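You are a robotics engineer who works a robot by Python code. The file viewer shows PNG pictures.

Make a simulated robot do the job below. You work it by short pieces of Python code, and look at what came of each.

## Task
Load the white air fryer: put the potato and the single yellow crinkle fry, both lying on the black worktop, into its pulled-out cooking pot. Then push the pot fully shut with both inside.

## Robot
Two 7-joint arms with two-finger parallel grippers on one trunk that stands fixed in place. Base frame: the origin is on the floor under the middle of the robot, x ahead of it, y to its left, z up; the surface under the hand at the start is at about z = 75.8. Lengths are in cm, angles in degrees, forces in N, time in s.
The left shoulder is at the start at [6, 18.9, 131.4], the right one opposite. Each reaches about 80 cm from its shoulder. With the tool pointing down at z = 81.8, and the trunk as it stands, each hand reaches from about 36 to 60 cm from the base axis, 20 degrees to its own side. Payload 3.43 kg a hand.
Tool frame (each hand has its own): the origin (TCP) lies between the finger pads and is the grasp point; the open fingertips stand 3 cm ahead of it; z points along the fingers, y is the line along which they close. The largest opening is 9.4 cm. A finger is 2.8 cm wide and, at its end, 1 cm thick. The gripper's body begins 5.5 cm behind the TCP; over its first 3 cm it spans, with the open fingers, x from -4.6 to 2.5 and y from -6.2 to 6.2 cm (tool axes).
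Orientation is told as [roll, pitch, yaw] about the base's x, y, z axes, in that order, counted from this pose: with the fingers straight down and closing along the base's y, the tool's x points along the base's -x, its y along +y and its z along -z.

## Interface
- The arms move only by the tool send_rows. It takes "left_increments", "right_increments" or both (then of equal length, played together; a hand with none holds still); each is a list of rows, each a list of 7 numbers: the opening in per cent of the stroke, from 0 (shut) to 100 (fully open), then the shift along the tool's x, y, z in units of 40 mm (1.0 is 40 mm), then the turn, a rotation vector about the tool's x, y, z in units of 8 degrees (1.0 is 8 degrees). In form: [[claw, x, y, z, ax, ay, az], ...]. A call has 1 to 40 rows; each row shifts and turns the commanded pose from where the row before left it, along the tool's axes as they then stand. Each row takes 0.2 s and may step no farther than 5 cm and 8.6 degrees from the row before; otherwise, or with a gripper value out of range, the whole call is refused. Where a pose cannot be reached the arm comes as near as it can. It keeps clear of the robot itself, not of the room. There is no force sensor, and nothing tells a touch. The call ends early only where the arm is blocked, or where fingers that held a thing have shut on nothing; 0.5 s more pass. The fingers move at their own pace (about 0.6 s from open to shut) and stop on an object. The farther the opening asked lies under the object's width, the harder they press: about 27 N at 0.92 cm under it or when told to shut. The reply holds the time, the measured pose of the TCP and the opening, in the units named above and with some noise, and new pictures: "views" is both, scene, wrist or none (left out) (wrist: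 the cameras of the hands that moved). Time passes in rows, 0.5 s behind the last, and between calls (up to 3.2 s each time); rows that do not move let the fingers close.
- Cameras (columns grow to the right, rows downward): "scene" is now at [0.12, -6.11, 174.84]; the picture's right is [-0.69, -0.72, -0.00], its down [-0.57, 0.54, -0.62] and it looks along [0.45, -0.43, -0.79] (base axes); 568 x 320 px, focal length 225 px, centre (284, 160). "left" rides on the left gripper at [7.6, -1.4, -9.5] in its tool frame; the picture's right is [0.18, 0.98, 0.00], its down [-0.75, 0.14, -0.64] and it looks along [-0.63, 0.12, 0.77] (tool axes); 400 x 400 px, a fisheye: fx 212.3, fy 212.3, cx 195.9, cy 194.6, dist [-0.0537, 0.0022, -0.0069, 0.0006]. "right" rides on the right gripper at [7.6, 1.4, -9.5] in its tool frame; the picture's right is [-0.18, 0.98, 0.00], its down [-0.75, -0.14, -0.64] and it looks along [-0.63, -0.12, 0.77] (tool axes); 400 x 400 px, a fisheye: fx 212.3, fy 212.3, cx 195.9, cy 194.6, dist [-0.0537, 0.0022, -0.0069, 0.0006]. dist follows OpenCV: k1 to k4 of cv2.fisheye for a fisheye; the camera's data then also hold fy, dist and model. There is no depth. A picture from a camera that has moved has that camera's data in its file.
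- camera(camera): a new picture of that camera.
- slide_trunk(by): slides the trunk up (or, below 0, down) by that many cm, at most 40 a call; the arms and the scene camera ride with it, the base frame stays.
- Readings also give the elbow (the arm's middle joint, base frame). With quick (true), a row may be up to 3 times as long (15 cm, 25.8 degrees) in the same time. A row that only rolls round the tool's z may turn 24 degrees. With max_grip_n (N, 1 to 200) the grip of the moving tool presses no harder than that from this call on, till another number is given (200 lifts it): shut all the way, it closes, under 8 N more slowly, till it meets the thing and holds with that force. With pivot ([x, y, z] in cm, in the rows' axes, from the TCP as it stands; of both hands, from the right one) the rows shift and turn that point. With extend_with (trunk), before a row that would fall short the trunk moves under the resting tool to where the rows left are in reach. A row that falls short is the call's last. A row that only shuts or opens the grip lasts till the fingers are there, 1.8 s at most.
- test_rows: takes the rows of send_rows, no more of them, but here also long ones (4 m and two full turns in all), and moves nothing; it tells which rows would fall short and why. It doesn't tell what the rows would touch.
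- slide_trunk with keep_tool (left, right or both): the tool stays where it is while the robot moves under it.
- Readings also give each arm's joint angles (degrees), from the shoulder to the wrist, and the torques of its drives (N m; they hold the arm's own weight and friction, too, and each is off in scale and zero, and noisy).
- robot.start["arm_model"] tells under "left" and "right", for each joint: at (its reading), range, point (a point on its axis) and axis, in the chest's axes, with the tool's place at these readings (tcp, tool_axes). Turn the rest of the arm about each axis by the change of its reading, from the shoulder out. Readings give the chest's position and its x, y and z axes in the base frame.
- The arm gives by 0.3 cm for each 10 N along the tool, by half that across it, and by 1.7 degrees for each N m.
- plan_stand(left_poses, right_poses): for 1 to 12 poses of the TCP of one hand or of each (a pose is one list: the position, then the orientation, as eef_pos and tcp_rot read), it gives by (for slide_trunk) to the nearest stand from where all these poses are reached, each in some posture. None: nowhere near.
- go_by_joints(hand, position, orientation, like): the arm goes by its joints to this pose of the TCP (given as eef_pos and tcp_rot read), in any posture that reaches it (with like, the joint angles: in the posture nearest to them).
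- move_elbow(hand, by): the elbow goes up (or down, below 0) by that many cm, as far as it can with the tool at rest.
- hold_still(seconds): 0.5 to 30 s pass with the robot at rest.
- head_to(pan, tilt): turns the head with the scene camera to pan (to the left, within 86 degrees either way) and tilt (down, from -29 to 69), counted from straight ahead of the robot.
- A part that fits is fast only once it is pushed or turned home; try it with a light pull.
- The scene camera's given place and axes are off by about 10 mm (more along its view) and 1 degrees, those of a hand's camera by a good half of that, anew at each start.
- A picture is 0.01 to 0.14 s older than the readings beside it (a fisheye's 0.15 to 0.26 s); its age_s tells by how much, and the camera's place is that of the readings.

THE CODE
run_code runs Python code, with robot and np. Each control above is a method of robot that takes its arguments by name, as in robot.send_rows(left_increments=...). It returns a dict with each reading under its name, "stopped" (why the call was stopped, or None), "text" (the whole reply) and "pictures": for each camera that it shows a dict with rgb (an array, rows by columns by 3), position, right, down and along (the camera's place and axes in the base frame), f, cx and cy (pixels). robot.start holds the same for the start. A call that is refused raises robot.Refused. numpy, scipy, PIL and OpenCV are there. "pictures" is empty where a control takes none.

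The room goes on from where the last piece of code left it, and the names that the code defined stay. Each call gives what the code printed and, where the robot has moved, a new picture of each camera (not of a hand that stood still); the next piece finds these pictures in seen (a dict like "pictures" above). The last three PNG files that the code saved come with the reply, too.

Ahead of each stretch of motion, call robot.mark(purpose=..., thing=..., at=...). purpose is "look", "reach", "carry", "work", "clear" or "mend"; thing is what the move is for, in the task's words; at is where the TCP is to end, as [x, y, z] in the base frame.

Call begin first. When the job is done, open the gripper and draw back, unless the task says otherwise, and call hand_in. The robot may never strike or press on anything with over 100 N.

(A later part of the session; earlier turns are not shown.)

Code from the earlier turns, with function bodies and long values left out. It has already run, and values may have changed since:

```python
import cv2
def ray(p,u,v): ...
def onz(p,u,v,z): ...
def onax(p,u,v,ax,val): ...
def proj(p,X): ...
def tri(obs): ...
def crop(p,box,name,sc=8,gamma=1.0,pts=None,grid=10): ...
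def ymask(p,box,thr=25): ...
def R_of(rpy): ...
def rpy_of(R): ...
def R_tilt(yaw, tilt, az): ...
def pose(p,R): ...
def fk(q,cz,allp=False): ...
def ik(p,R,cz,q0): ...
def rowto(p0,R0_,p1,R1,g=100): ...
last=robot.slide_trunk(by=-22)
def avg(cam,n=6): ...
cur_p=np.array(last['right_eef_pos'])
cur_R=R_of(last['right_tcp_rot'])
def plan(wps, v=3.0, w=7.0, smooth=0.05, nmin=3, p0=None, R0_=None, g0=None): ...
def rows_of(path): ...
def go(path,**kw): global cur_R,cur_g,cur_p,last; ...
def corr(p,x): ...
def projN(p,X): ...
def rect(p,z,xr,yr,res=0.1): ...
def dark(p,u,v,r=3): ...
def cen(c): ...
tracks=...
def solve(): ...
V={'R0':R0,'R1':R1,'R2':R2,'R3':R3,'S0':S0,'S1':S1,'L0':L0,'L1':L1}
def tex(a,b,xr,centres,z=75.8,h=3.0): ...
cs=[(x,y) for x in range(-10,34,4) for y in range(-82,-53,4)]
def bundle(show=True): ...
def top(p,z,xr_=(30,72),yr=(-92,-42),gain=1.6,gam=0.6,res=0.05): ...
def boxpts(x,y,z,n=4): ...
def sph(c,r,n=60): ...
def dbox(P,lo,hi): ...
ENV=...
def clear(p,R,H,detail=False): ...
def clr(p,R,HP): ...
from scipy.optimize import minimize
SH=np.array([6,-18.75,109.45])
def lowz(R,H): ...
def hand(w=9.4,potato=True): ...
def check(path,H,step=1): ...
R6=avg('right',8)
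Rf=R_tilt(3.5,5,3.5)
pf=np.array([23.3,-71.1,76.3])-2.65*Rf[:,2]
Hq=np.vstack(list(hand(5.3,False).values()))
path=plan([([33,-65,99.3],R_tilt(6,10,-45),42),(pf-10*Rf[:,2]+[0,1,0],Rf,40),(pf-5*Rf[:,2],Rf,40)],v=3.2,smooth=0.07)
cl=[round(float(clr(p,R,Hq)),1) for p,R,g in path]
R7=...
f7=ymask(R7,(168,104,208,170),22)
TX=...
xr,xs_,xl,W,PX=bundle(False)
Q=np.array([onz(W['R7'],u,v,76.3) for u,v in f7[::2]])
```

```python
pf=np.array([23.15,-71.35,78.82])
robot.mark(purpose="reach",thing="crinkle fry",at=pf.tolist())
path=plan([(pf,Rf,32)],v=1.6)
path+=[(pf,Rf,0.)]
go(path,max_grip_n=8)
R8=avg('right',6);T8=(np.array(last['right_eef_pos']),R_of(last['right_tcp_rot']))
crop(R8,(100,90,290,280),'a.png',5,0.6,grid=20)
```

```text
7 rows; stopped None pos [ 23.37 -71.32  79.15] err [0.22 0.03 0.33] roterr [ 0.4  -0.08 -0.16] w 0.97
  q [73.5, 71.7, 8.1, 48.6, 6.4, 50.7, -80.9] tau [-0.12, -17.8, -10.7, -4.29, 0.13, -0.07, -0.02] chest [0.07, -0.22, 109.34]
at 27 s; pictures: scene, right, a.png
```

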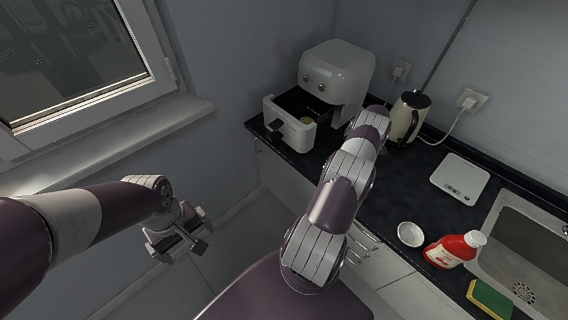

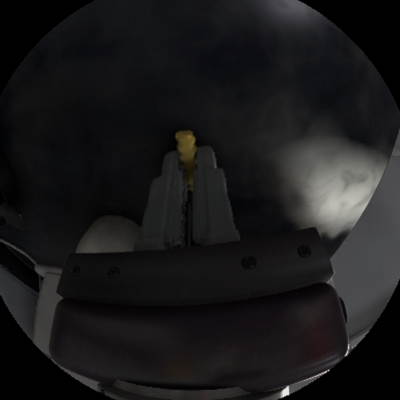

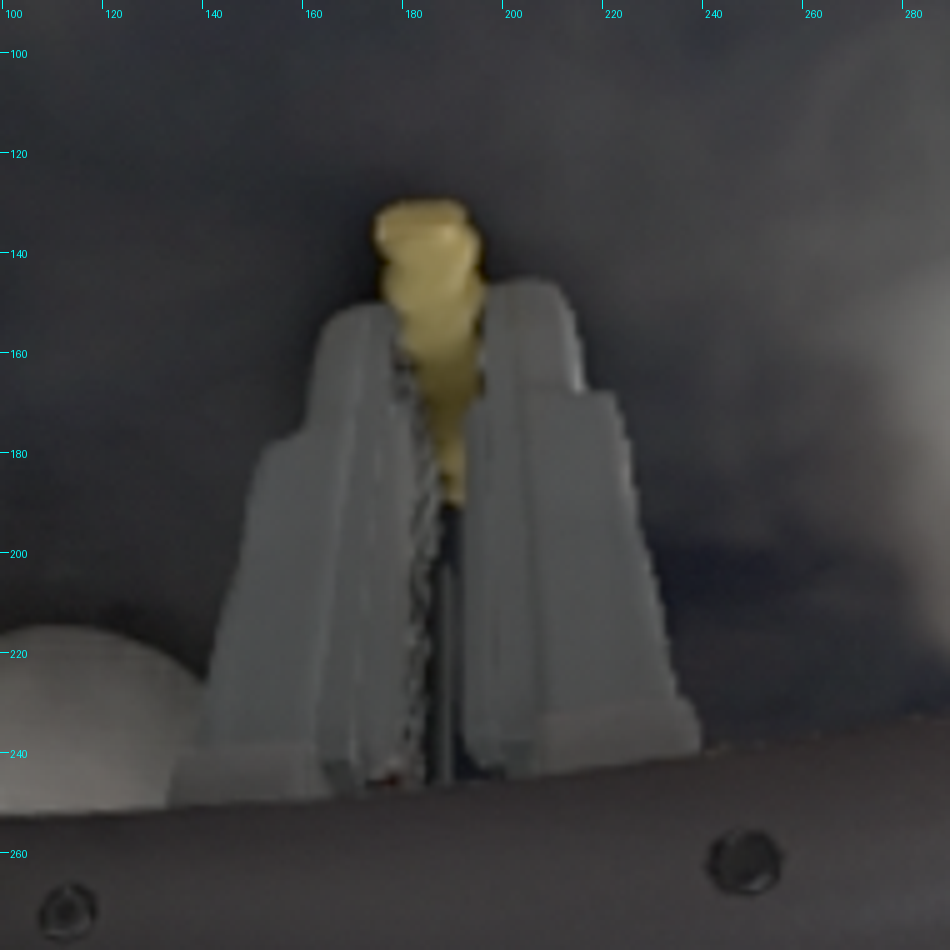

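```python
Hf=hand(2.8,False);Hf['fry']=boxpts((-2.7,2.7),(-.6,.6),(2.3,3.4),3);HPf=np.vstack(list(Hf.values()))
for gap in (1.0,1.8,2.5):
  for yaw in (-15,-8,0,8):
    def mk(x):
        R=R_tilt(yaw,x[2],x[3]);return np.array([x[0],x[1],79.2+gap-(HPf@R.T)[:,2].min()]),R
    def f(x):
        p,R=mk(x);wr=np.linalg.norm(p-20.5*R[:,2]-SH)
        return -clr(p,R,HPf)+5*max(0,wr-58.2)+0.02*abs(x[2])+max(0,abs(x[0]-52)-9)+max(0,abs(x[1]+68)-9)
    r=min((minimize(f,x0,method='Nelder-Mead',options=dict(maxfev=500)) for x0 in ([56,-68,38,-45],[55,-71,40,-60],[52,-71,35,-70])),key=lambda r:r.fun);x=r.x
    p,R=mk(x);q,e=ik(p,R,109.39,np.array([46,77,0,41,0,36,np.clip(-yaw-46.,-170,170)]))
    print(gap,yaw,x,p[2].round(1),'fry at',p+2.85*R[:,2],clear(p,R,Hf,True),q.round(0),round(e,2))
```

```text
1.0 -15 [ 56.24 -68.08  39.07 -42.88] 84.5 fry at [ 57.55 -69.31  82.31] [(('fing', 'potato'), 1.5), (('body', 'front'), 1.5), (('cam', 'potato'), 1.5), (('wrist', 'front'), 1.5)] [ 45.  82.   0.  36.   3.  22. -32.] 0.0
1.0 -8 [ 56.34 -67.58  38.11 -41.6 ] 84.5 fry at [ 57.66 -68.75  82.23] [(('cam', 'potato'), 1.3), (('cam', 'near'), 1.3), (('wrist', 'front'), 1.3), (('body', 'front'), 1.3)] [ 45.  82.   0.  36.   5.  23. -40.] 0.0
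1.0 0 [ 56.35 -67.97  39.2  -45.36] 84.3 fry at [ 57.62 -69.25  82.1 ] [(('wrist', 'front'), 1.0), (('cam', 'near'), 1.0), (('cam', 'potato'), 1.0), (('body', 'front'), 1.2)] [ 44.  82.   0.  36.  -2.  22. -42.] 0.0
1.0 8 [ 56.76 -67.84  40.12 -42.52] 84.3 fry at [ 58.12 -69.08  82.08] [(('body', 'front'), 1.0), (('wrist', 'front'), 1.0), (('cam', 'potato'), 1.0), (('cam', 'near'), 1.0)] [ 44.  82.   1.  36.   3.  21. -55.] 0.0
1.8 -15 [ 56.3  -68.36  39.56 -42.29] 85.3 fry at [ 57.64 -69.58  83.13] [(('body', 'front'), 1.8), (('cam', 'potato'), 1.8), (('fing', 'potato'), 1.8), (('cam', 'near'), 1.8)] [ 45.  81.   0.  36.   5.  23. -34.] 0.0
1.8 -8 [ 56.49 -68.28  39.91 -45.65] 85.2 fry at [ 57.76 -69.58  83.03] [(('cam', 'potato'), 1.6), (('cam', 'near'), 1.6), (('fry', 'far'), 1.6), (('wrist', 'front'), 1.6)] [ 44.  81.   0.  36.  -3.  22. -34.] 0.0
1.8 0 [ 56.8  -67.76  39.43 -40.92] 85.2 fry at [ 58.16 -68.94  82.97] [(('cam', 'near'), 1.3), (('body', 'front'), 1.3), (('fry', 'far'), 1.3), (('cam', 'potato'), 1.6)] [ 45.  81.   0.  36.   6.  23. -49.] 0.0
1.8 8 [ 57.   -67.78  40.27 -39.93] 85.1 fry at [ 58.42 -68.97  82.88] [(('body', 'front'), 1.1), (('fry', 'far'), 1.1), (('cam', 'near'), 1.1), (('cam', 'potato'), 1.6)] [ 45.  82.   1.  36.   8.  22. -59.] 0.0
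2.5 -15 [ 56.21 -69.2   41.76 -50.21] 85.9 fry at [ 57.42 -70.66  83.81] [(('body', 'front'), 2.0), (('fry', 'far'), 2.0), (('cam', 'potato'), 2.0), (('cam', 'near'), 2.0)] [ 44.  81.   2.  35. -12.  21. -19.] 0.0
2.5 -8 [ 56.4  -68.78  41.18 -51.  ] 85.8 fry at [ 57.58 -70.23  83.68] [(('cam', 'near'), 1.8), (('fry', 'far'), 1.8), (('body', 'front'), 1.8), (('wrist', 'front'), 1.8)] [ 43.  81.   2.  35. -14.  22. -24.] 0.0
2.5 0 [ 56.66 -68.96  42.58 -50.99] 85.8 fry at [ 57.87 -70.46  83.67] [(('cam', 'near'), 1.5), (('wrist', 'front'), 1.5), (('fry', 'far'), 1.5), (('body', 'front'), 1.6)] [ 43.  81.   3.  34. -15.  21. -31.] 0.0
2.5 8 [ 56.86 -68.94  43.1  -50.65] 85.8 fry at [ 58.09 -70.45  83.71] [(('cam', 'near'), 1.3), (('body', 'potato'), 1.3), (('fry', 'far'), 1.3), (('body', 'front'), 1.3)] [ 43.  81.   3.  34. -15.  20. -39.] 0.0
at 27 s; pictures: none, as the robot has not moved
```

```python
Rq=R_tilt(-15,39.2,-43);pq=np.array([56.2,-68.2,84.4])
path=plan([([22.8,-70.3,89],R_tilt(3,7,-20),0),([32,-65,100.5],R_tilt(-3,20,-48),0),([48,-64.2,97.5],R_tilt(-11,32,-46),0),([53.7,-66.3,90.5],R_tilt(-15,37,-44),0),(pq,Rq,0)],v=2.8,smooth=0.045)
check(path,Hf)
```

```text
0 [ 23.1 -71.3  79.7] 0 [ 74.  70.   8.  50.   6.  50. -81.] 0.0 [(('body', 'mug'), 1.4), (('bump', 'mug'), 1.5)]
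1 [ 23.1 -71.1  81.6] 0 [ 74.  67.   9.  53.   7.  50. -81.] 0.0 [(('body', 'mug'), 2.1), (('bump', 'mug'), 2.3)]
2 [ 23.  -70.8  84.3] 0 [ 74.  61.  10.  57.   7.  49. -82.] 0.0 [(('fing', 'mug'), 3.3), (('fry', 'mughandle'), 4.0)]
3 [ 23.1 -70.4  87. ] 0 [ 74.  57.  11.  60.   7.  49. -81.] 0.0 [(('fing', 'mug'), 3.8), (('fry', 'mughandle'), 4.0)]
4 [ 23.7 -69.8  89.5] 0 [ 73.  52.  11.  64.   8.  48. -81.] 0.0 [(('fry', 'mughandle'), 3.8), (('fing', 'mug'), 4.0)]
5 [ 25.  -69.   91.7] 0 [ 72.  47.  12.  67.   9.  46. -79.] 0.0 [(('fry', 'mughandle'), 4.7), (('fing', 'mughandle'), 5.2)]
6 [ 26.6 -68.1  93.7] 0 [ 70.  43.  13.  71.   9.  43. -77.] 0.0 [(('fry', 'mughandle'), 6.6), (('fing', 'mughandle'), 6.6)]
7 [ 28.2 -67.2  95.8] 0 [ 68.  39.  13.  74.  10.  41. -74.] 0.0 [(('bump', 'face'), 8.2), (('fry', 'mughandle'), 8.5)]
8 [ 29.9 -66.3  97.7] 0 [ 66.  35.  14.  77.   9.  39. -70.] 0.0 [(('fing', 'nearwing'), 7.4), (('bump', 'face'), 7.6)]
9 [ 31.7 -65.5  99.2] 0 [ 63.  33.  14.  78.   9.  37. -67.] 0.0 [(('fing', 'nearwing'), 6.3), (('fry', 'nearwing'), 6.9)]
10 [ 34.  -65.   99.8] 0 [ 61.  32.  14.  78.   9.  35. -63.] 0.0 [(('fing', 'nearwing'), 5.3), (('fing', 'face'), 6.0)]
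11 [ 36.6 -64.8  99.6] 0 [ 58.  34.  14.  77.   8.  33. -59.] 0.0 [(('fing', 'nearwing'), 4.4), (('fing', 'near'), 5.2)]
12 [ 39.3 -64.6  99.1] 0 [ 55.  36.  13.  75.   8.  31. -54.] 0.0 [(('fing', 'nearwing'), 3.6), (('fing', 'near'), 3.9)]
13 [ 42.  -64.5  98.6] 0 [ 53.  38.  13.  73.   6.  29. -50.] 0.0 [(('fry', 'near'), 2.8), (('fing', 'near'), 3.3)]
14 [ 44.7 -64.4  98. ] 0 [ 50.  41.  13.  70.   5.  27. -45.] 0.0 [(('fry', 'near'), 3.2), (('fing', 'k1'), 4.2)]
15 [ 47.2 -64.4  97.1] 0 [ 48.  44.  12.  67.   3.  25. -40.] 0.0 [(('fing', 'k1'), 4.2), (('fry', 'near'), 4.8)]
16 [ 49.3 -64.8  95.6] 0 [ 47.  48.  11.  64.   2.  23. -37.] 0.0 [(('fing', 'k1'), 4.4), (('fing', 'front'), 4.7)]
17 [ 51.1 -65.3  93.7] 0 [ 46.  53.  11.  59.   2.  22. -35.] 0.0 [(('cam', 'nearwing'), 3.1), (('cam', 'front'), 3.2)]
18 [ 52.7 -66.   91.5] 0 [ 45.  59.  10.  55.   2.  21. -33.] 0.0 [(('cam', 'nearwing'), 0.8), (('cam', 'front'), 1.1)]
19 [ 54.  -66.7  89.3] 0 [ 45.  65.   8.  49.   2.  20. -32.] 0.0 [(('cam', 'near'), 0.0), (('cam', 'front'), 0.3)]
20 [ 55.2 -67.4  86.9] 0 [ 45.  73.   6.  43.   3.  21. -32.] 0.0 [(('cam', 'near'), 0.7), (('body', 'front'), 0.8)]
21 [ 55.9 -67.9  85.2] 0 [ 45.  78.   3.  38.   3.  22. -32.] 0.0 [(('fing', 'potato'), 1.3), (('body', 'front'), 1.3)]
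22 [ 56.2 -68.2  84.4] 0 [ 45.  82.   2.  35.   3.  23. -32.] 0.0 [(('cam', 'potato'), 1.3), (('fing', 'potato'), 1.4)]
max step 2.7738093153226657 2.689449581565468
every row is in reach
at 27 s; pictures: scene
```

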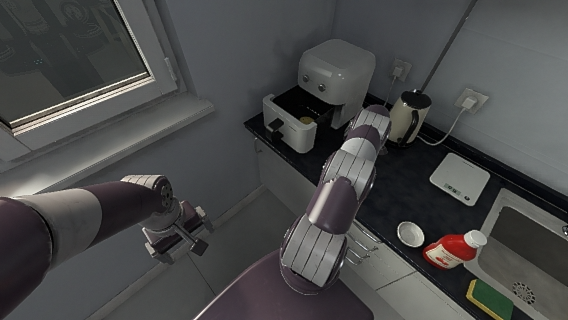

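```python
path=plan([([22.8,-70.3,89],R_tilt(3,7,-20),0),([32,-65,100],R_tilt(-3,20,-48),0),([48,-64.6,98.3],R_tilt(-11,33,-46),0),([56,-67.9,93],R_tilt(-15,38.5,-43),0),(pq,Rq,0)],v=2.8,smooth=0.04)
cl=[round(float(clr(p,R,HPf)),1) for p,R,g in path];print(cl)
if min(cl)>=1.2:
    robot.mark(purpose="carry",thing="crinkle fry",at=pq.tolist())
    go(path)
    R9=avg('right',8);T9=(np.array(last['right_eef_pos']),R_of(last['right_tcp_rot']))
    crop(R9,(0,0,400,400),'a.png',3,0.55,grid=20)
```

```text
[1.4, 2.0, 3.3, 3.7, 3.8, 4.6, 6.4, 8.2, 7.3, 6.1, 5.1, 4.3, 3.8, 3.2, 3.7, 3.6, 3.7, 3.2, 2.3, 2.2, 1.5, 1.5, 1.5, 1.3]
24 rows; stopped None pos [ 56.3  -68.06  84.65] err [0.1  0.14 0.25] roterr [0.16 0.2  0.23] w 0.96
  q [44.8, 80.0, 4.0, 34.0, 3.3, 22.8, -32.6] tau [-0.61, -20.12, -11.75, -5.37, -0.06, -0.91, 0.01] chest [0.1, -0.15, 109.39]
at 33 s; pictures: scene, right, a.png
```

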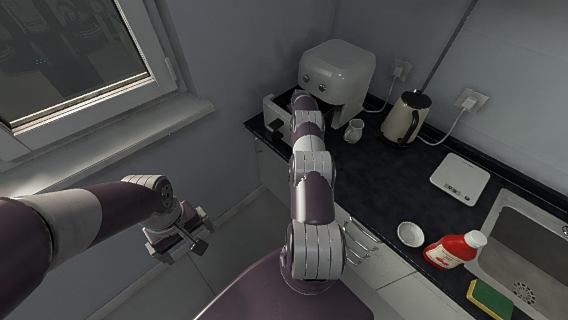

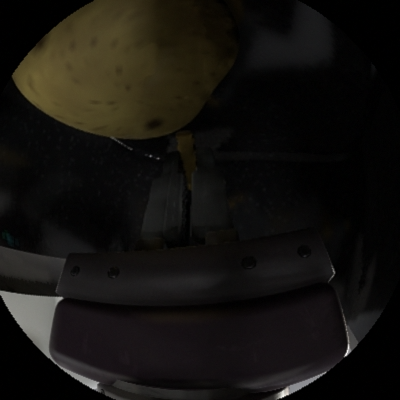

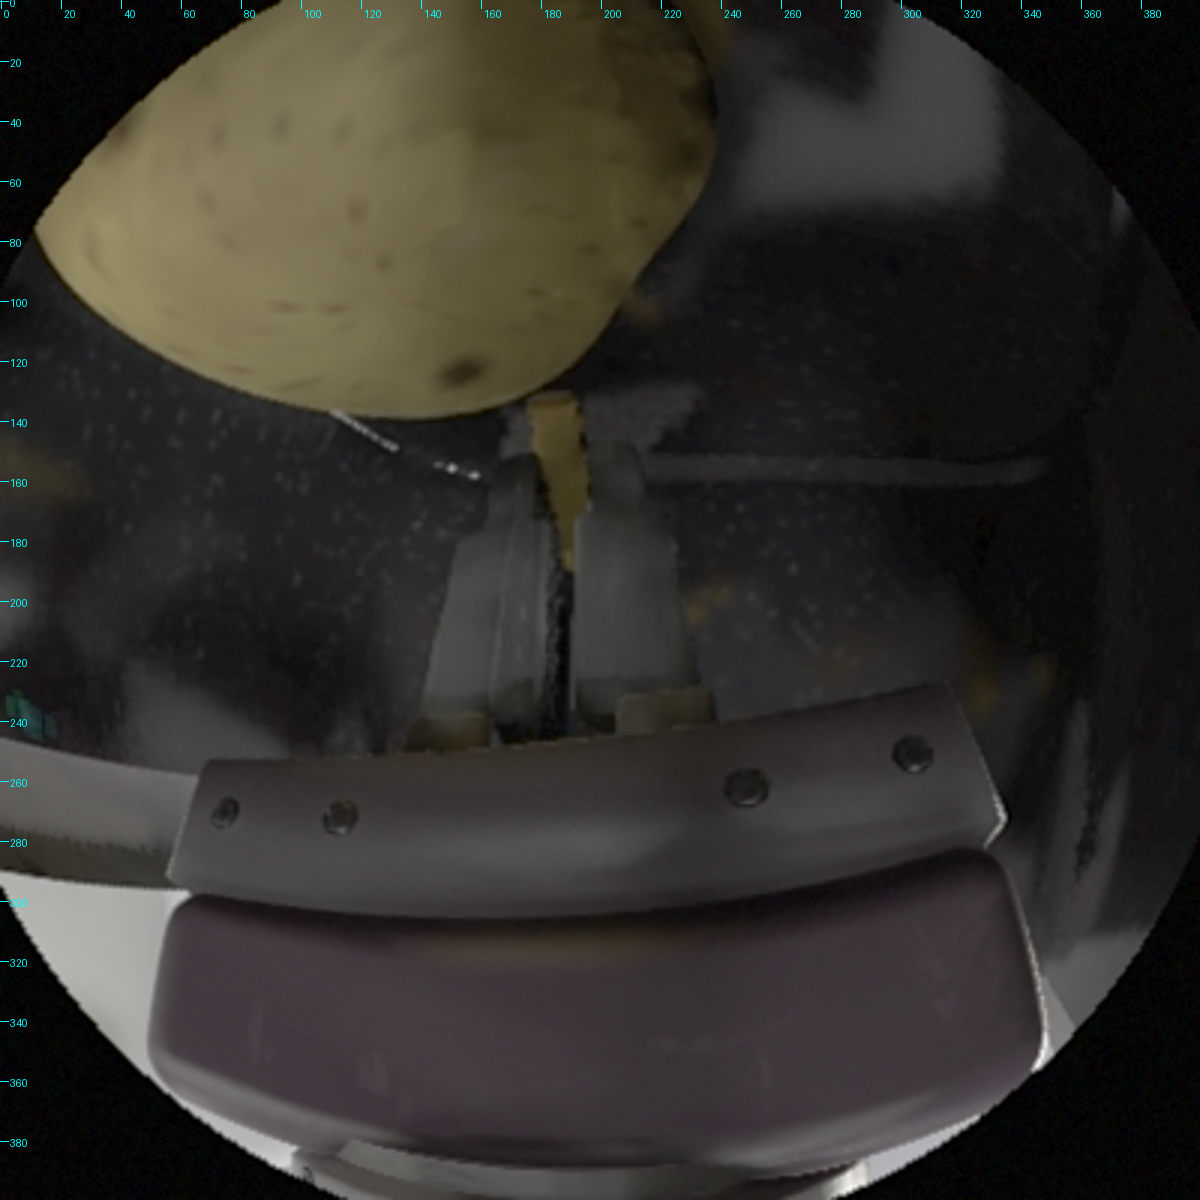

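```python
pu=np.array([54.5,-65.5,97])
path=[(cur_p,cur_R,32.),(cur_p,cur_R,32.)]+plan([([56,-67.9,92.5],R_tilt(-15,38.5,-43),32),(pu,R_tilt(-15,39,-45),32)],v=2.6,g0=32,smooth=0.06)
cl=[round(float(clr(p,R,HPf)),1) for p,R,g in path];print(cl)
if min(cl)>=1.2:
    robot.mark(purpose="clear",thing="crinkle fry",at=pu.tolist())
    go(path)
    R10=avg('right',8);S10=avg('scene');T10=(np.array(last['right_eef_pos']),R_of(last['right_tcp_rot']))
    crop(R10,(0,0,400,400),'a.png',3,0.55,grid=20)
```

```text
[1.3, 1.3, 1.6, 1.5, 1.5, 1.7, 2.2, 2.7, 2.8, 2.9]
10 rows; stopped None pos [ 54.49 -65.33  97.22] err [-0.01  0.17  0.22] roterr [-0.03  0.13  0.16] w 3.03
  q [43.4, 56.2, 3.8, 58.8, -2.5, 22.2, -26.6] tau [0.61, -18.66, -11.43, -5.21, 0.04, -0.8, -0.05] chest [0.15, -0.19, 109.49]
at 36 s; pictures: scene, right, a.png
```

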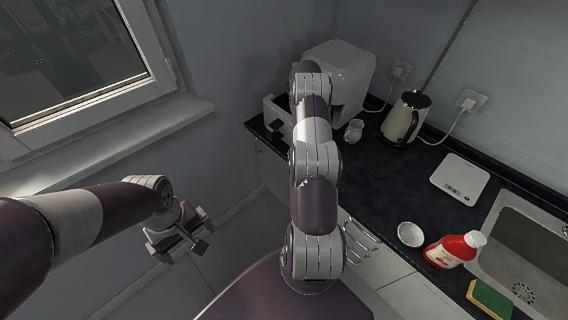

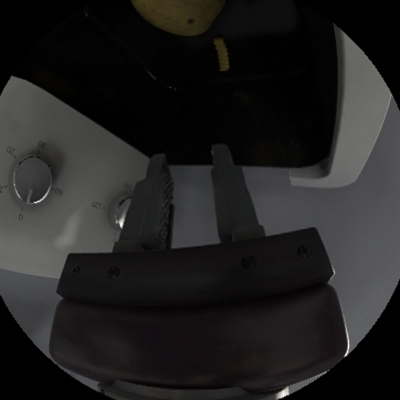

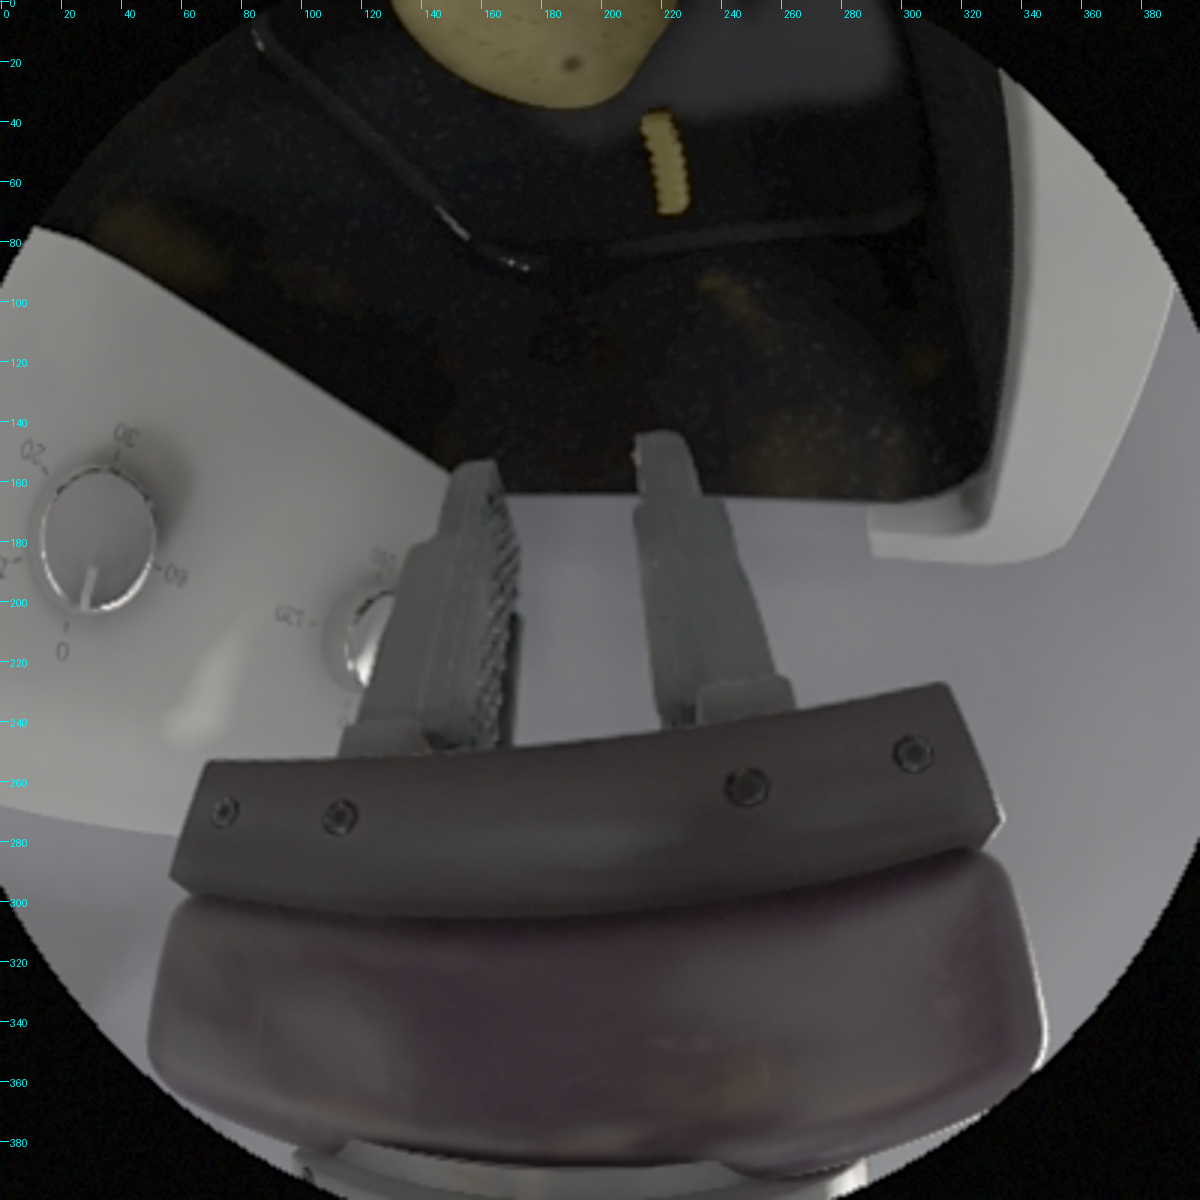

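```python
w10=corr(R10,xr);w6=corr(R6,xr)
print('fry',onz(w10,221,54,79.7),'wing',onz(w10,290,184.5,92.5))
print('face edge',[onz(w10,90,117,z) for z in (92,92.5,93)],[onz(W['R4'],113,140,z) for z in (92,92.5,93)])
print('handle top tip near',tri([(W['R4'],348,168),(w6,349,178.5),(W['S1'],272.8,130.3),(W['S0'],273,163)]),'far',tri([(W['R4'],335,190),(w6,337,202),(W['S1'],266,126.7),(W['S0'],268,159)]))
print('front face',onz(W['R4'],330,140,92.5),onz(w6,330,157,92.5),onz(w10,378,135,92.5))
ENV['handle']=((49.8,-54,81),(53.6,-47.1,90.3))
Rs_=R_tilt(0,38,-90);ps_=np.array([51.65,-42.4,87.3])
Hc=hand(1.0,False)
path=plan([([52.5,-50,98],R_tilt(-7,37,-68),10),([51.7,-41.3,93],R_tilt(0,37,-88),0),(ps_,Rs_,0)],v=3.0,w=7,smooth=0.06)
check(path,Hc)
check(path+plan([(ps_+[0,-22.5,0],Rs_,0)],p0=ps_,R0_=Rs_,g0=0),Hc,4)
```

```text
fry [ 57.49 -67.5   79.7 ] wing [ 65.43 -60.75  92.5 ]
face edge [array([ 51.  , -74.98,  92.  ]), array([ 50.56, -73.94,  92.5 ]), array([ 50.13, -72.91,  93.  ])] [array([ 50.53, -74.12,  92.  ]), array([ 50.09, -73.68,  92.5 ]), array([ 49.65, -73.25,  93.  ])]
handle top tip near (array([ 50.27, -48.27,  88.75]), [0.08352047391810767, 0.20149478861715042, 0.24068746802697413, 0.11046657589434572]) far (array([ 54.03, -48.05,  88.71]), [0.2007264571292804, 0.5161489509955999, 0.47166880517951554, 0.2502255143616494])
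front face [ 45.58 -54.24  92.5 ] [ 45.75 -54.02  92.5 ] [ 54.99 -53.92  92.5 ]
0 [ 54.4 -64.6  97.1] 31 [ 43.  55.   5.  60.  -6.  22. -23.] 0.0 [(('fing', 'k2'), 4.7), (('cam', 'front'), 5.6)]
1 [ 54.1 -62.7  97.2] 28 [ 41.  51.   7.  64. -15.  21. -15.] 0.0 [(('fing', 'front'), 4.5), (('fing', 'far'), 5.9)]
2 [ 53.8 -59.8  97.4] 24 [ 38.  46.  11.  68. -27.  21.  -3.] 0.0 [(('fing', 'front'), 2.7), (('body', 'front'), 6.3)]
3 [ 53.4 -57.   97.5] 20 [ 34.  41.  16.  70. -38.  23.   7.] 0.0 [(('fing', 'front'), 1.4), (('fing', 'handle'), 4.8)]
4 [ 53.  -54.2  97.7] 16 [ 31.  37.  19.  73. -45.  26.  15.] 0.0 [(('fing', 'front'), 1.6), (('fing', 'handle'), 3.8)]
5 [ 52.7 -51.3  97.8] 12 [ 27.  34.  22.  75. -50.  29.  21.] 0.0 [(('fing', 'front'), 2.6), (('fing', 'handle'), 3.9)]
6 [ 52.4 -48.7  97.1] 8 [ 23.  33.  23.  76. -53.  34.  24.] 0.0 [(('fing', 'handle'), 3.2), (('fing', 'front'), 3.6)]
7 [ 52.2 -46.2  95.8] 6 [ 20.  33.  24.  76. -54.  38.  26.] 0.0 [(('fing', 'handle'), 2.0), (('fing', 'front'), 5.1)]
8 [ 51.9 -43.8  94.4] 3 [ 16.  35.  24.  76. -54.  42.  26.] 0.0 [(('fing', 'handle'), 2.1), (('fing', 'front'), 7.3)]
9 [ 51.8 -42.1  92.6] 0 [ 14.  38.  24.  75. -54.  45.  27.] 0.0 [(('fing', 'handle'), 2.1), (('fing', 'front'), 8.9)]
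10 [ 51.7 -41.9  90.1] 0 [ 13.  41.  25.  73. -56.  46.  29.] 0.0 [(('fing', 'handle'), 2.2), (('body', 'handle'), 8.5)]
11 [ 51.7 -42.2  88.2] 0 [ 13.  44.  26.  71. -57.  45.  31.] 0.0 [(('fing', 'handle'), 1.9), (('body', 'handle'), 6.9)]
12 [ 51.6 -42.4  87.3] 0 [ 13.  45.  26.  70. -58.  45.  32.] 0.0 [(('fing', 'handle'), 1.7), (('body', 'handle'), 6.1)]
max step 2.8665568672674246 4.542219039837815
every row is in reach
0 [ 54.4 -64.6  97.1] 31 [ 43.  55.   5.  60.  -6.  22. -23.] 0.0 [(('fing', 'k2'), 4.7), (('cam', 'front'), 5.6)]
4 [ 53.  -54.2  97.7] 16 [ 31.  37.  19.  73. -45.  26.  15.] 0.0 [(('fing', 'front'), 1.6), (('fing', 'handle'), 3.8)]
8 [ 51.9 -43.8  94.4] 3 [ 16.  35.  24.  76. -54.  42.  26.] 0.0 [(('fing', 'handle'), 2.1), (('fing', 'front'), 7.3)]
12 [ 51.6 -42.4  87.3] 0 [ 13.  45.  26.  70. -58.  45.  32.] 0.0 [(('fing', 'handle'), 1.7), (('body', 'handle'), 6.1)]
16 [ 51.6 -50.8  87.3] 0 [ 23.  51.  22.  64. -58.  42.  21.] 0.0 [(('fing', 'handle'), -1.5), (('fing', 'front'), 0.1)]
20 [ 51.6 -62.1  87.3] 0 [ 34.  66.  10.  49. -49.  43.  -0.] 0.0 [(('body', 'front'), -1.7), (('bump', 'front'), -1.6)]
22 [ 51.6 -64.9  87.3] 0 [ 36.  73.   5.  43. -45.  45.  -7.] 0.0 [(('body', 'front'), -1.5), (('fing', 'potato'), -0.9)]
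max step 2.8665568672674246 4.542219039837815
every row is in reach
at 36 s; pictures: scene
```

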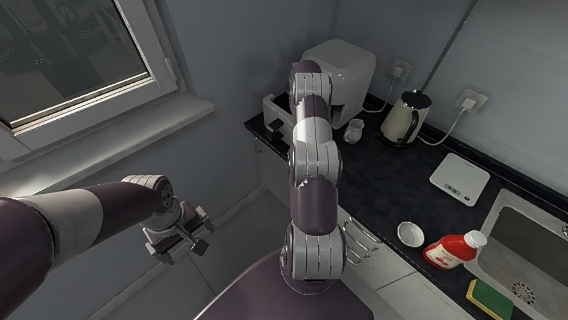

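```python
ps_=np.array([51.8,-42.4,87.3])
path=plan([([52.5,-52,99.2],R_tilt(-7,37,-66),10),([51.8,-41.0,93.5],R_tilt(0,37,-88),0),(ps_,Rs_,0)],v=3.0,w=7,smooth=0.06)
HPc=np.vstack(list(hand(2.0,False).values()))
cl=[round(float(clr(p,R,HPc)),1) for p,R,g in path];print(cl)
if min(cl)>=1.2:
    robot.mark(purpose="reach",thing="cooking pot",at=ps_.tolist())
    go(path,max_grip_n=27)
    R11=avg('right',8);S11=avg('scene');T11=(np.array(last['right_eef_pos']),R_of(last['right_tcp_rot']))
    crop(R11,(0,0,400,400),'a.png',3,0.6,grid=20);crop(S11,(210,40,380,180),'b.png',7,0.6)
```

```text
[4.2, 4.3, 2.4, 2.1, 2.4, 3.4, 3.2, 2.3, 2.6, 2.3, 1.9, 1.5, 1.3]
13 rows; stopped None pos [ 51.86 -42.16  87.55] err [0.06 0.24 0.25] roterr [ 0.2 -0.2  0.3] w 0.0
  q [13.0, 45.2, 24.3, 72.2, -57.8, 44.8, 31.8] tau [-0.19, -16.06, -9.85, -3.55, -0.53, 0.21, 0.01] chest [0.15, -0.14, 109.41]
at 39 s; pictures: scene, right, a.png, b.png
```

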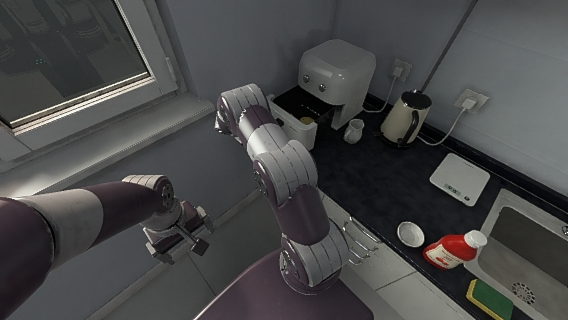

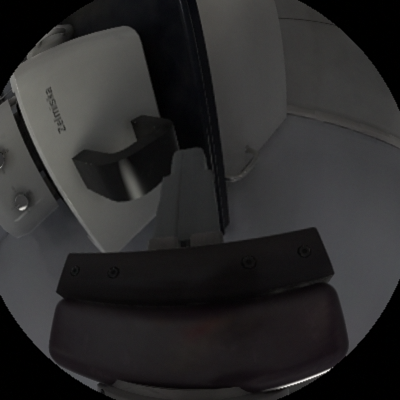

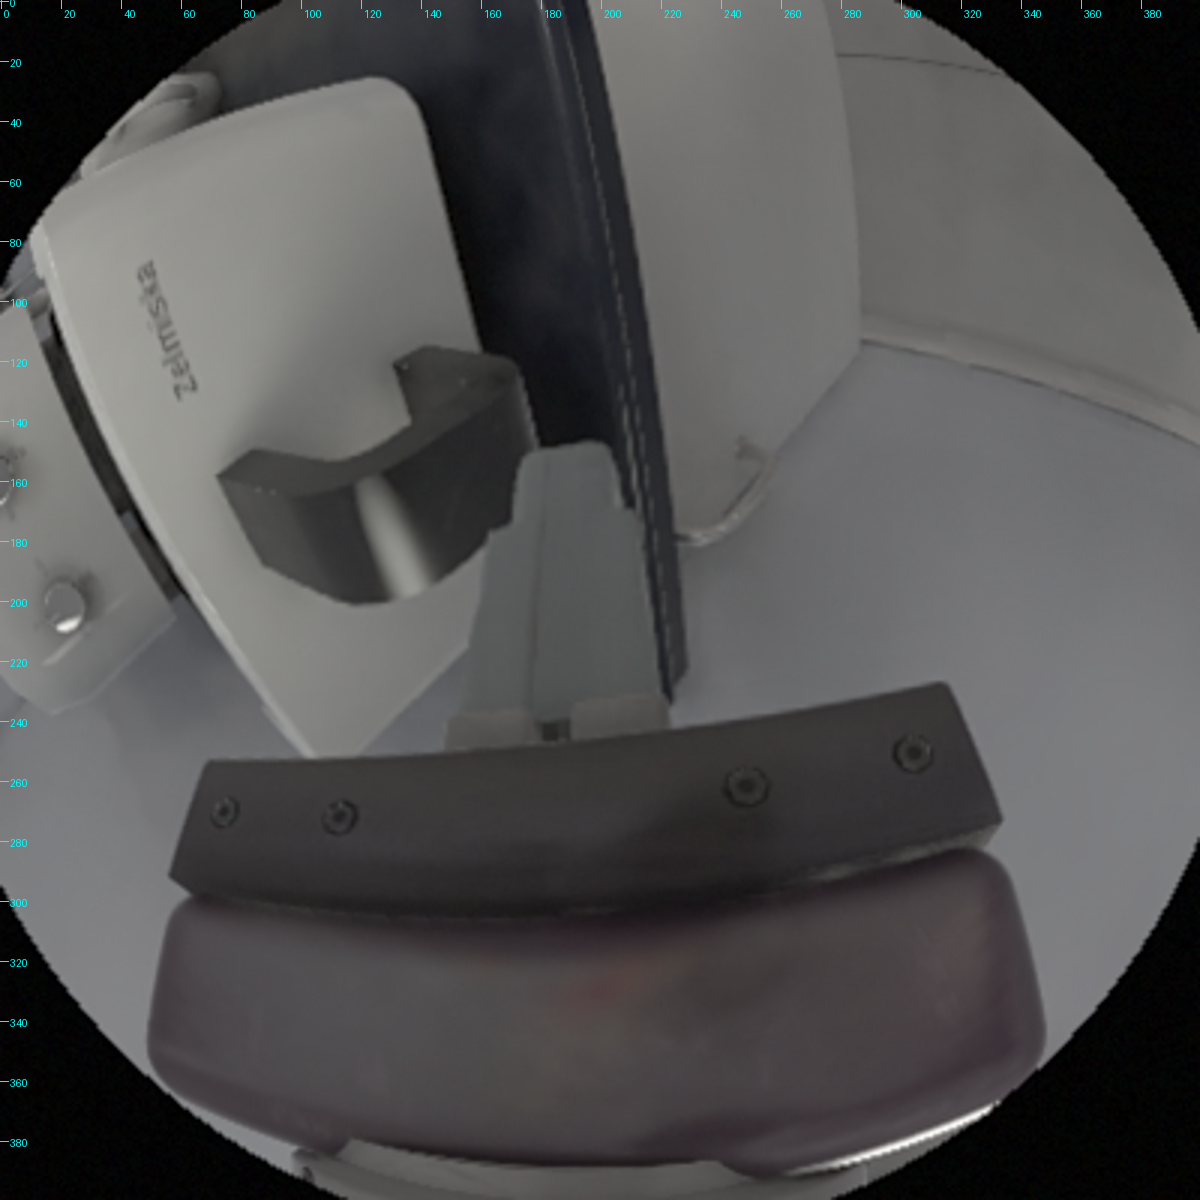

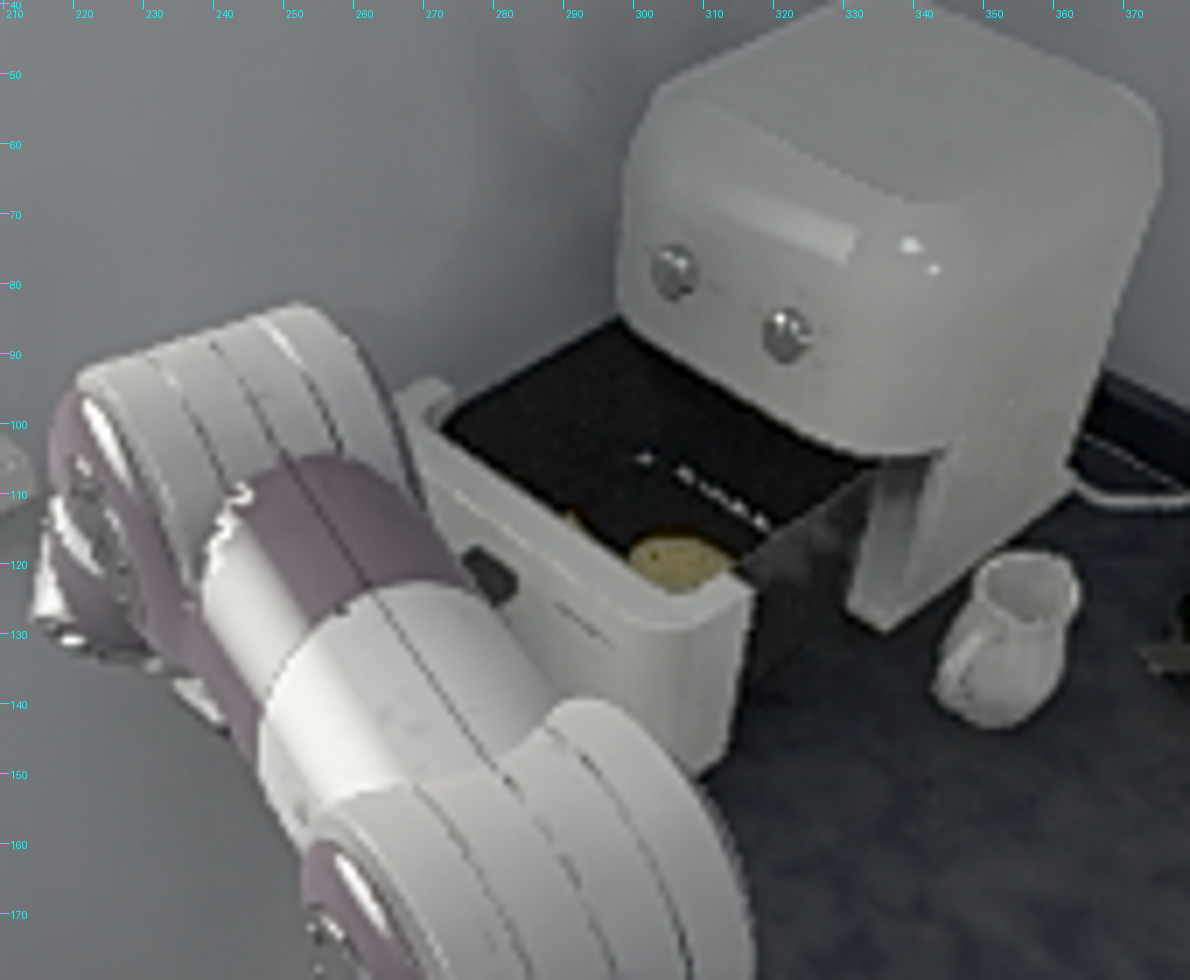

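```python
w11=corr(R11,xr)
print('roots',[onax(w11,u,v,1,-54.1) for u,v in [(72,158),(87,187),(83,149),(130.5,121),(141,114.5)]])
x0=onax(w11,72,158,1,-54.1)[0]
print('profile',[onax(w11,u,v,0,x0) for u,v in [(100,164),(122,159),(135,151),(150,141),(163,131),(171,123)]])
print('knob1',tri([(w11,21,201),(W['S1'],305.3,78),(W['S0'],301,117.3)]))
print('face edge',[onz(w11,22,138,z) for z in (92.3,92.6,93)])
```

```text
roots [array([ 50.22, -54.1 ,  89.81]), array([ 53.73, -54.1 ,  89.84]), array([ 50.12, -54.1 ,  88.42]), array([ 50.3 , -54.1 ,  82.28]), array([ 50.22, -54.1 ,  80.71])]
profile [array([ 50.22, -48.96,  89.23]), array([ 50.22, -47.43,  88.09]), array([ 50.22, -47.28,  86.95]), array([ 50.22, -47.25,  85.43]), array([ 50.22, -47.48,  83.75]), array([ 50.22, -47.99,  82.23])]
knob1 (array([ 56.46, -73.21,  98.58]), [0.11100365903202955, 0.06821704807642716, 0.09479071636144401])
face edge [array([ 48.06, -79.84,  92.3 ]), array([ 47.35, -72.17,  92.6 ]), array([ 46.4 , -61.94,  93.  ])]
at 39 s; pictures: none, as the robot has not moved
```

```python
robot.mark(purpose="work",thing="cooking pot",at=[51.9,-64.2,86.9])
path=plan([([51.9,-44.2,86.9],Rs_,0),([51.9,-62.9,86.9],Rs_,0)],v=1.5,smooth=0.02)
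go(path)
R12=avg('right',8);S12=avg('scene');T12=(np.array(last['right_eef_pos']),R_of(last['right_tcp_rot']));L12=last
crop(R12,(0,0,400,400),'a.png',3,0.6,grid=20);crop(S12,(260,30,390,160),'b.png',8,0.6)
```

```text
16 rows; stopped None pos [ 51.88 -62.8   87.21] err [-0.02  0.1   0.31] roterr [-0.1 -0.   0.1] w 0.0
  q [34.2, 68.2, 8.0, 47.9, -48.2, 43.0, -1.7] tau [0.02, -19.93, -11.59, -5.17, -0.79, -0.22, 0.01] chest [0.11, -0.25, 109.42]
at 43 s; pictures: scene, right, a.png, b.png
```

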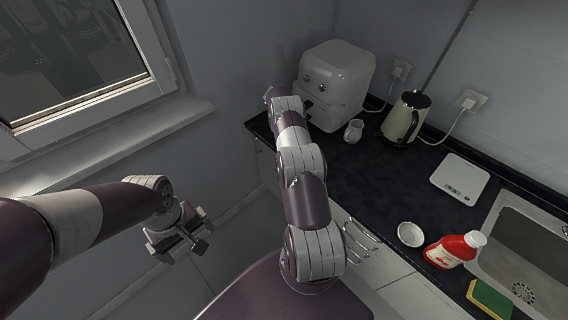

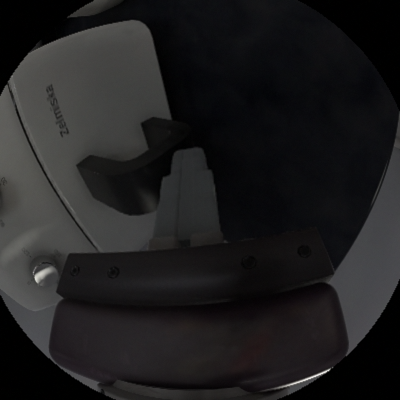

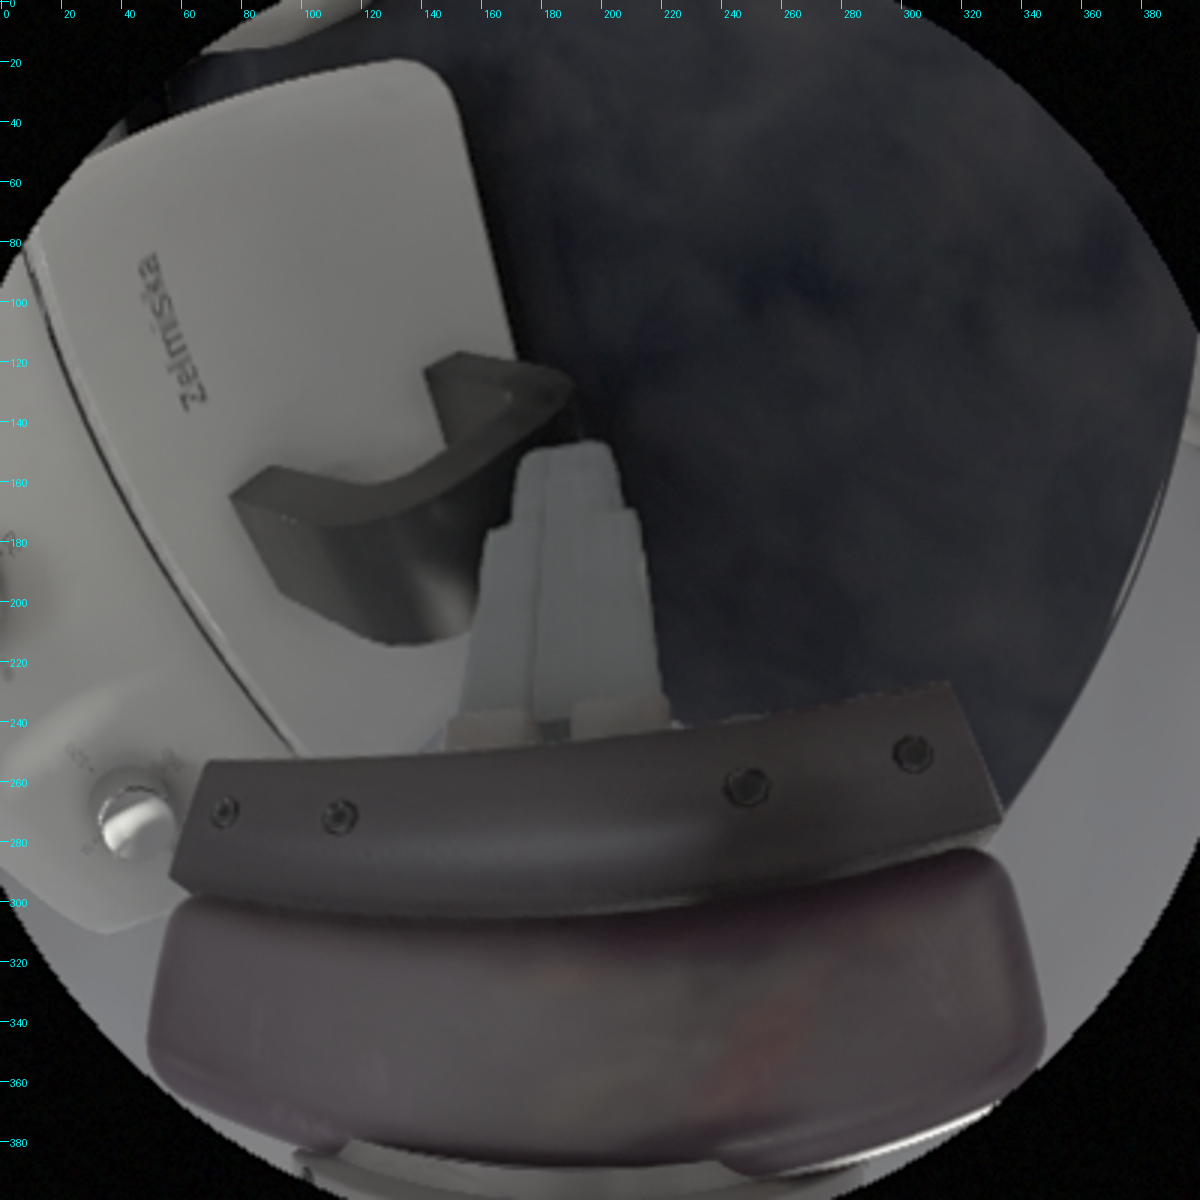

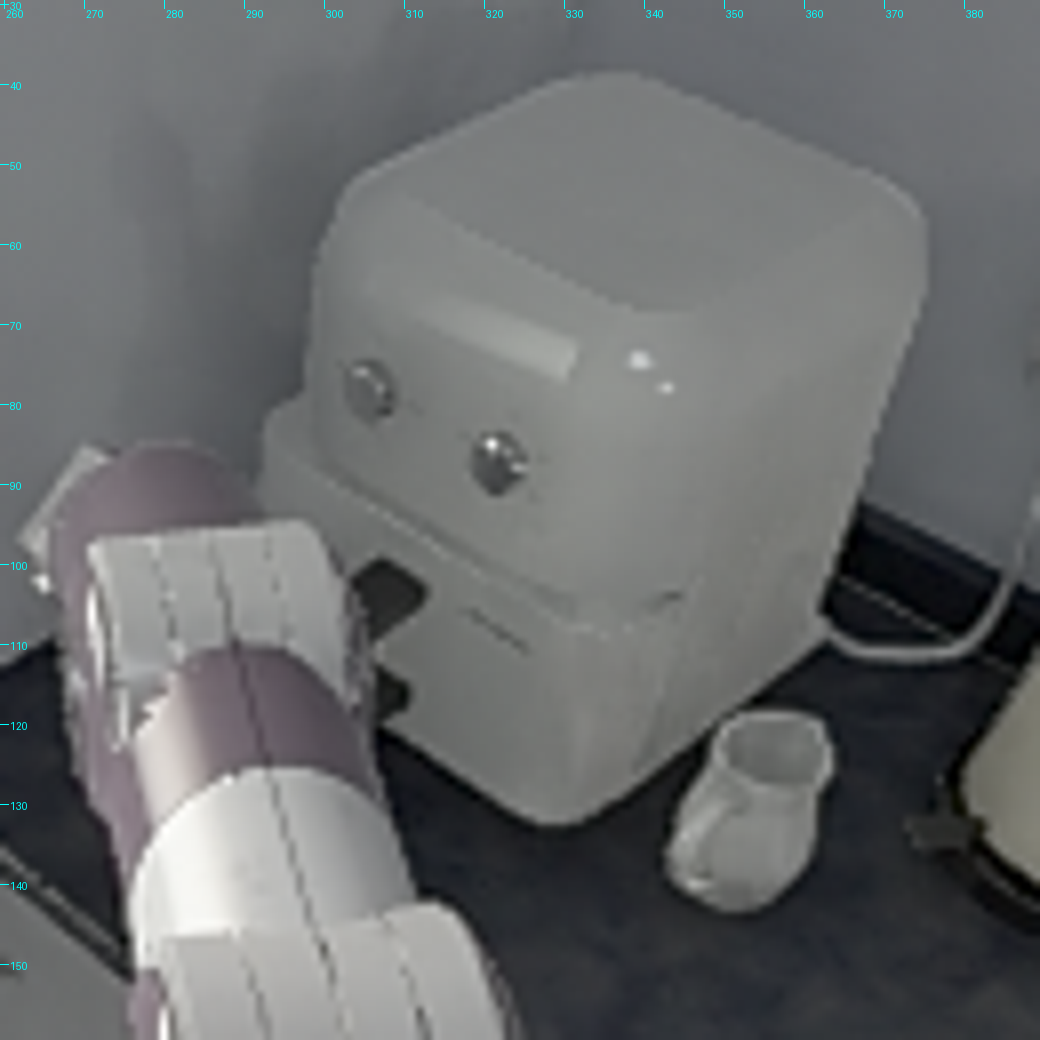

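```python
w12=corr(R12,xr);s12=corr(S12,xs_)
print('root',onax(w12,76,165,0,50.22),onz(w12,76,165,89.81),onax(w12,140.5,123.3,0,50.3),onz(w12,140.5,123.3,82.28),onz(w12,152.5,116.3,80.71))
print('knob1',tri([(w11,21,201),(w12,45,273.5),(W['S1'],305.3,78)]))
print('knob2',tri([(w10,32.5,178.5),(W['R4'],77,163),(w6,83,194.5)]))
top(s12,92.5,(34,70),(-85,-65),gain=1.8,gam=1.5,res=0.03).save('a.png')
q=dict(S12);q['rgb']=np.clip((S12['rgb']-45)*4,0,255);crop(q,(285,70,365,140),'b.png',14,1)
```

```text
root [ 50.22 -72.66  90.01] [ 50.57 -73.6   89.81] [ 50.3  -72.8   82.33] [ 50.33 -72.87  82.28] [ 50.24 -72.71  80.71]
knob1 (array([ 56.46, -73.01,  98.74]), [0.15193715145100198, 0.2049213382415276, 0.17885611547527255])
knob2 (array([ 47.35, -72.48,  98.76]), [0.1114833589834701, 0.1474421659206591, 0.04874011625012187])
at 43 s; pictures: a.png, b.png
```

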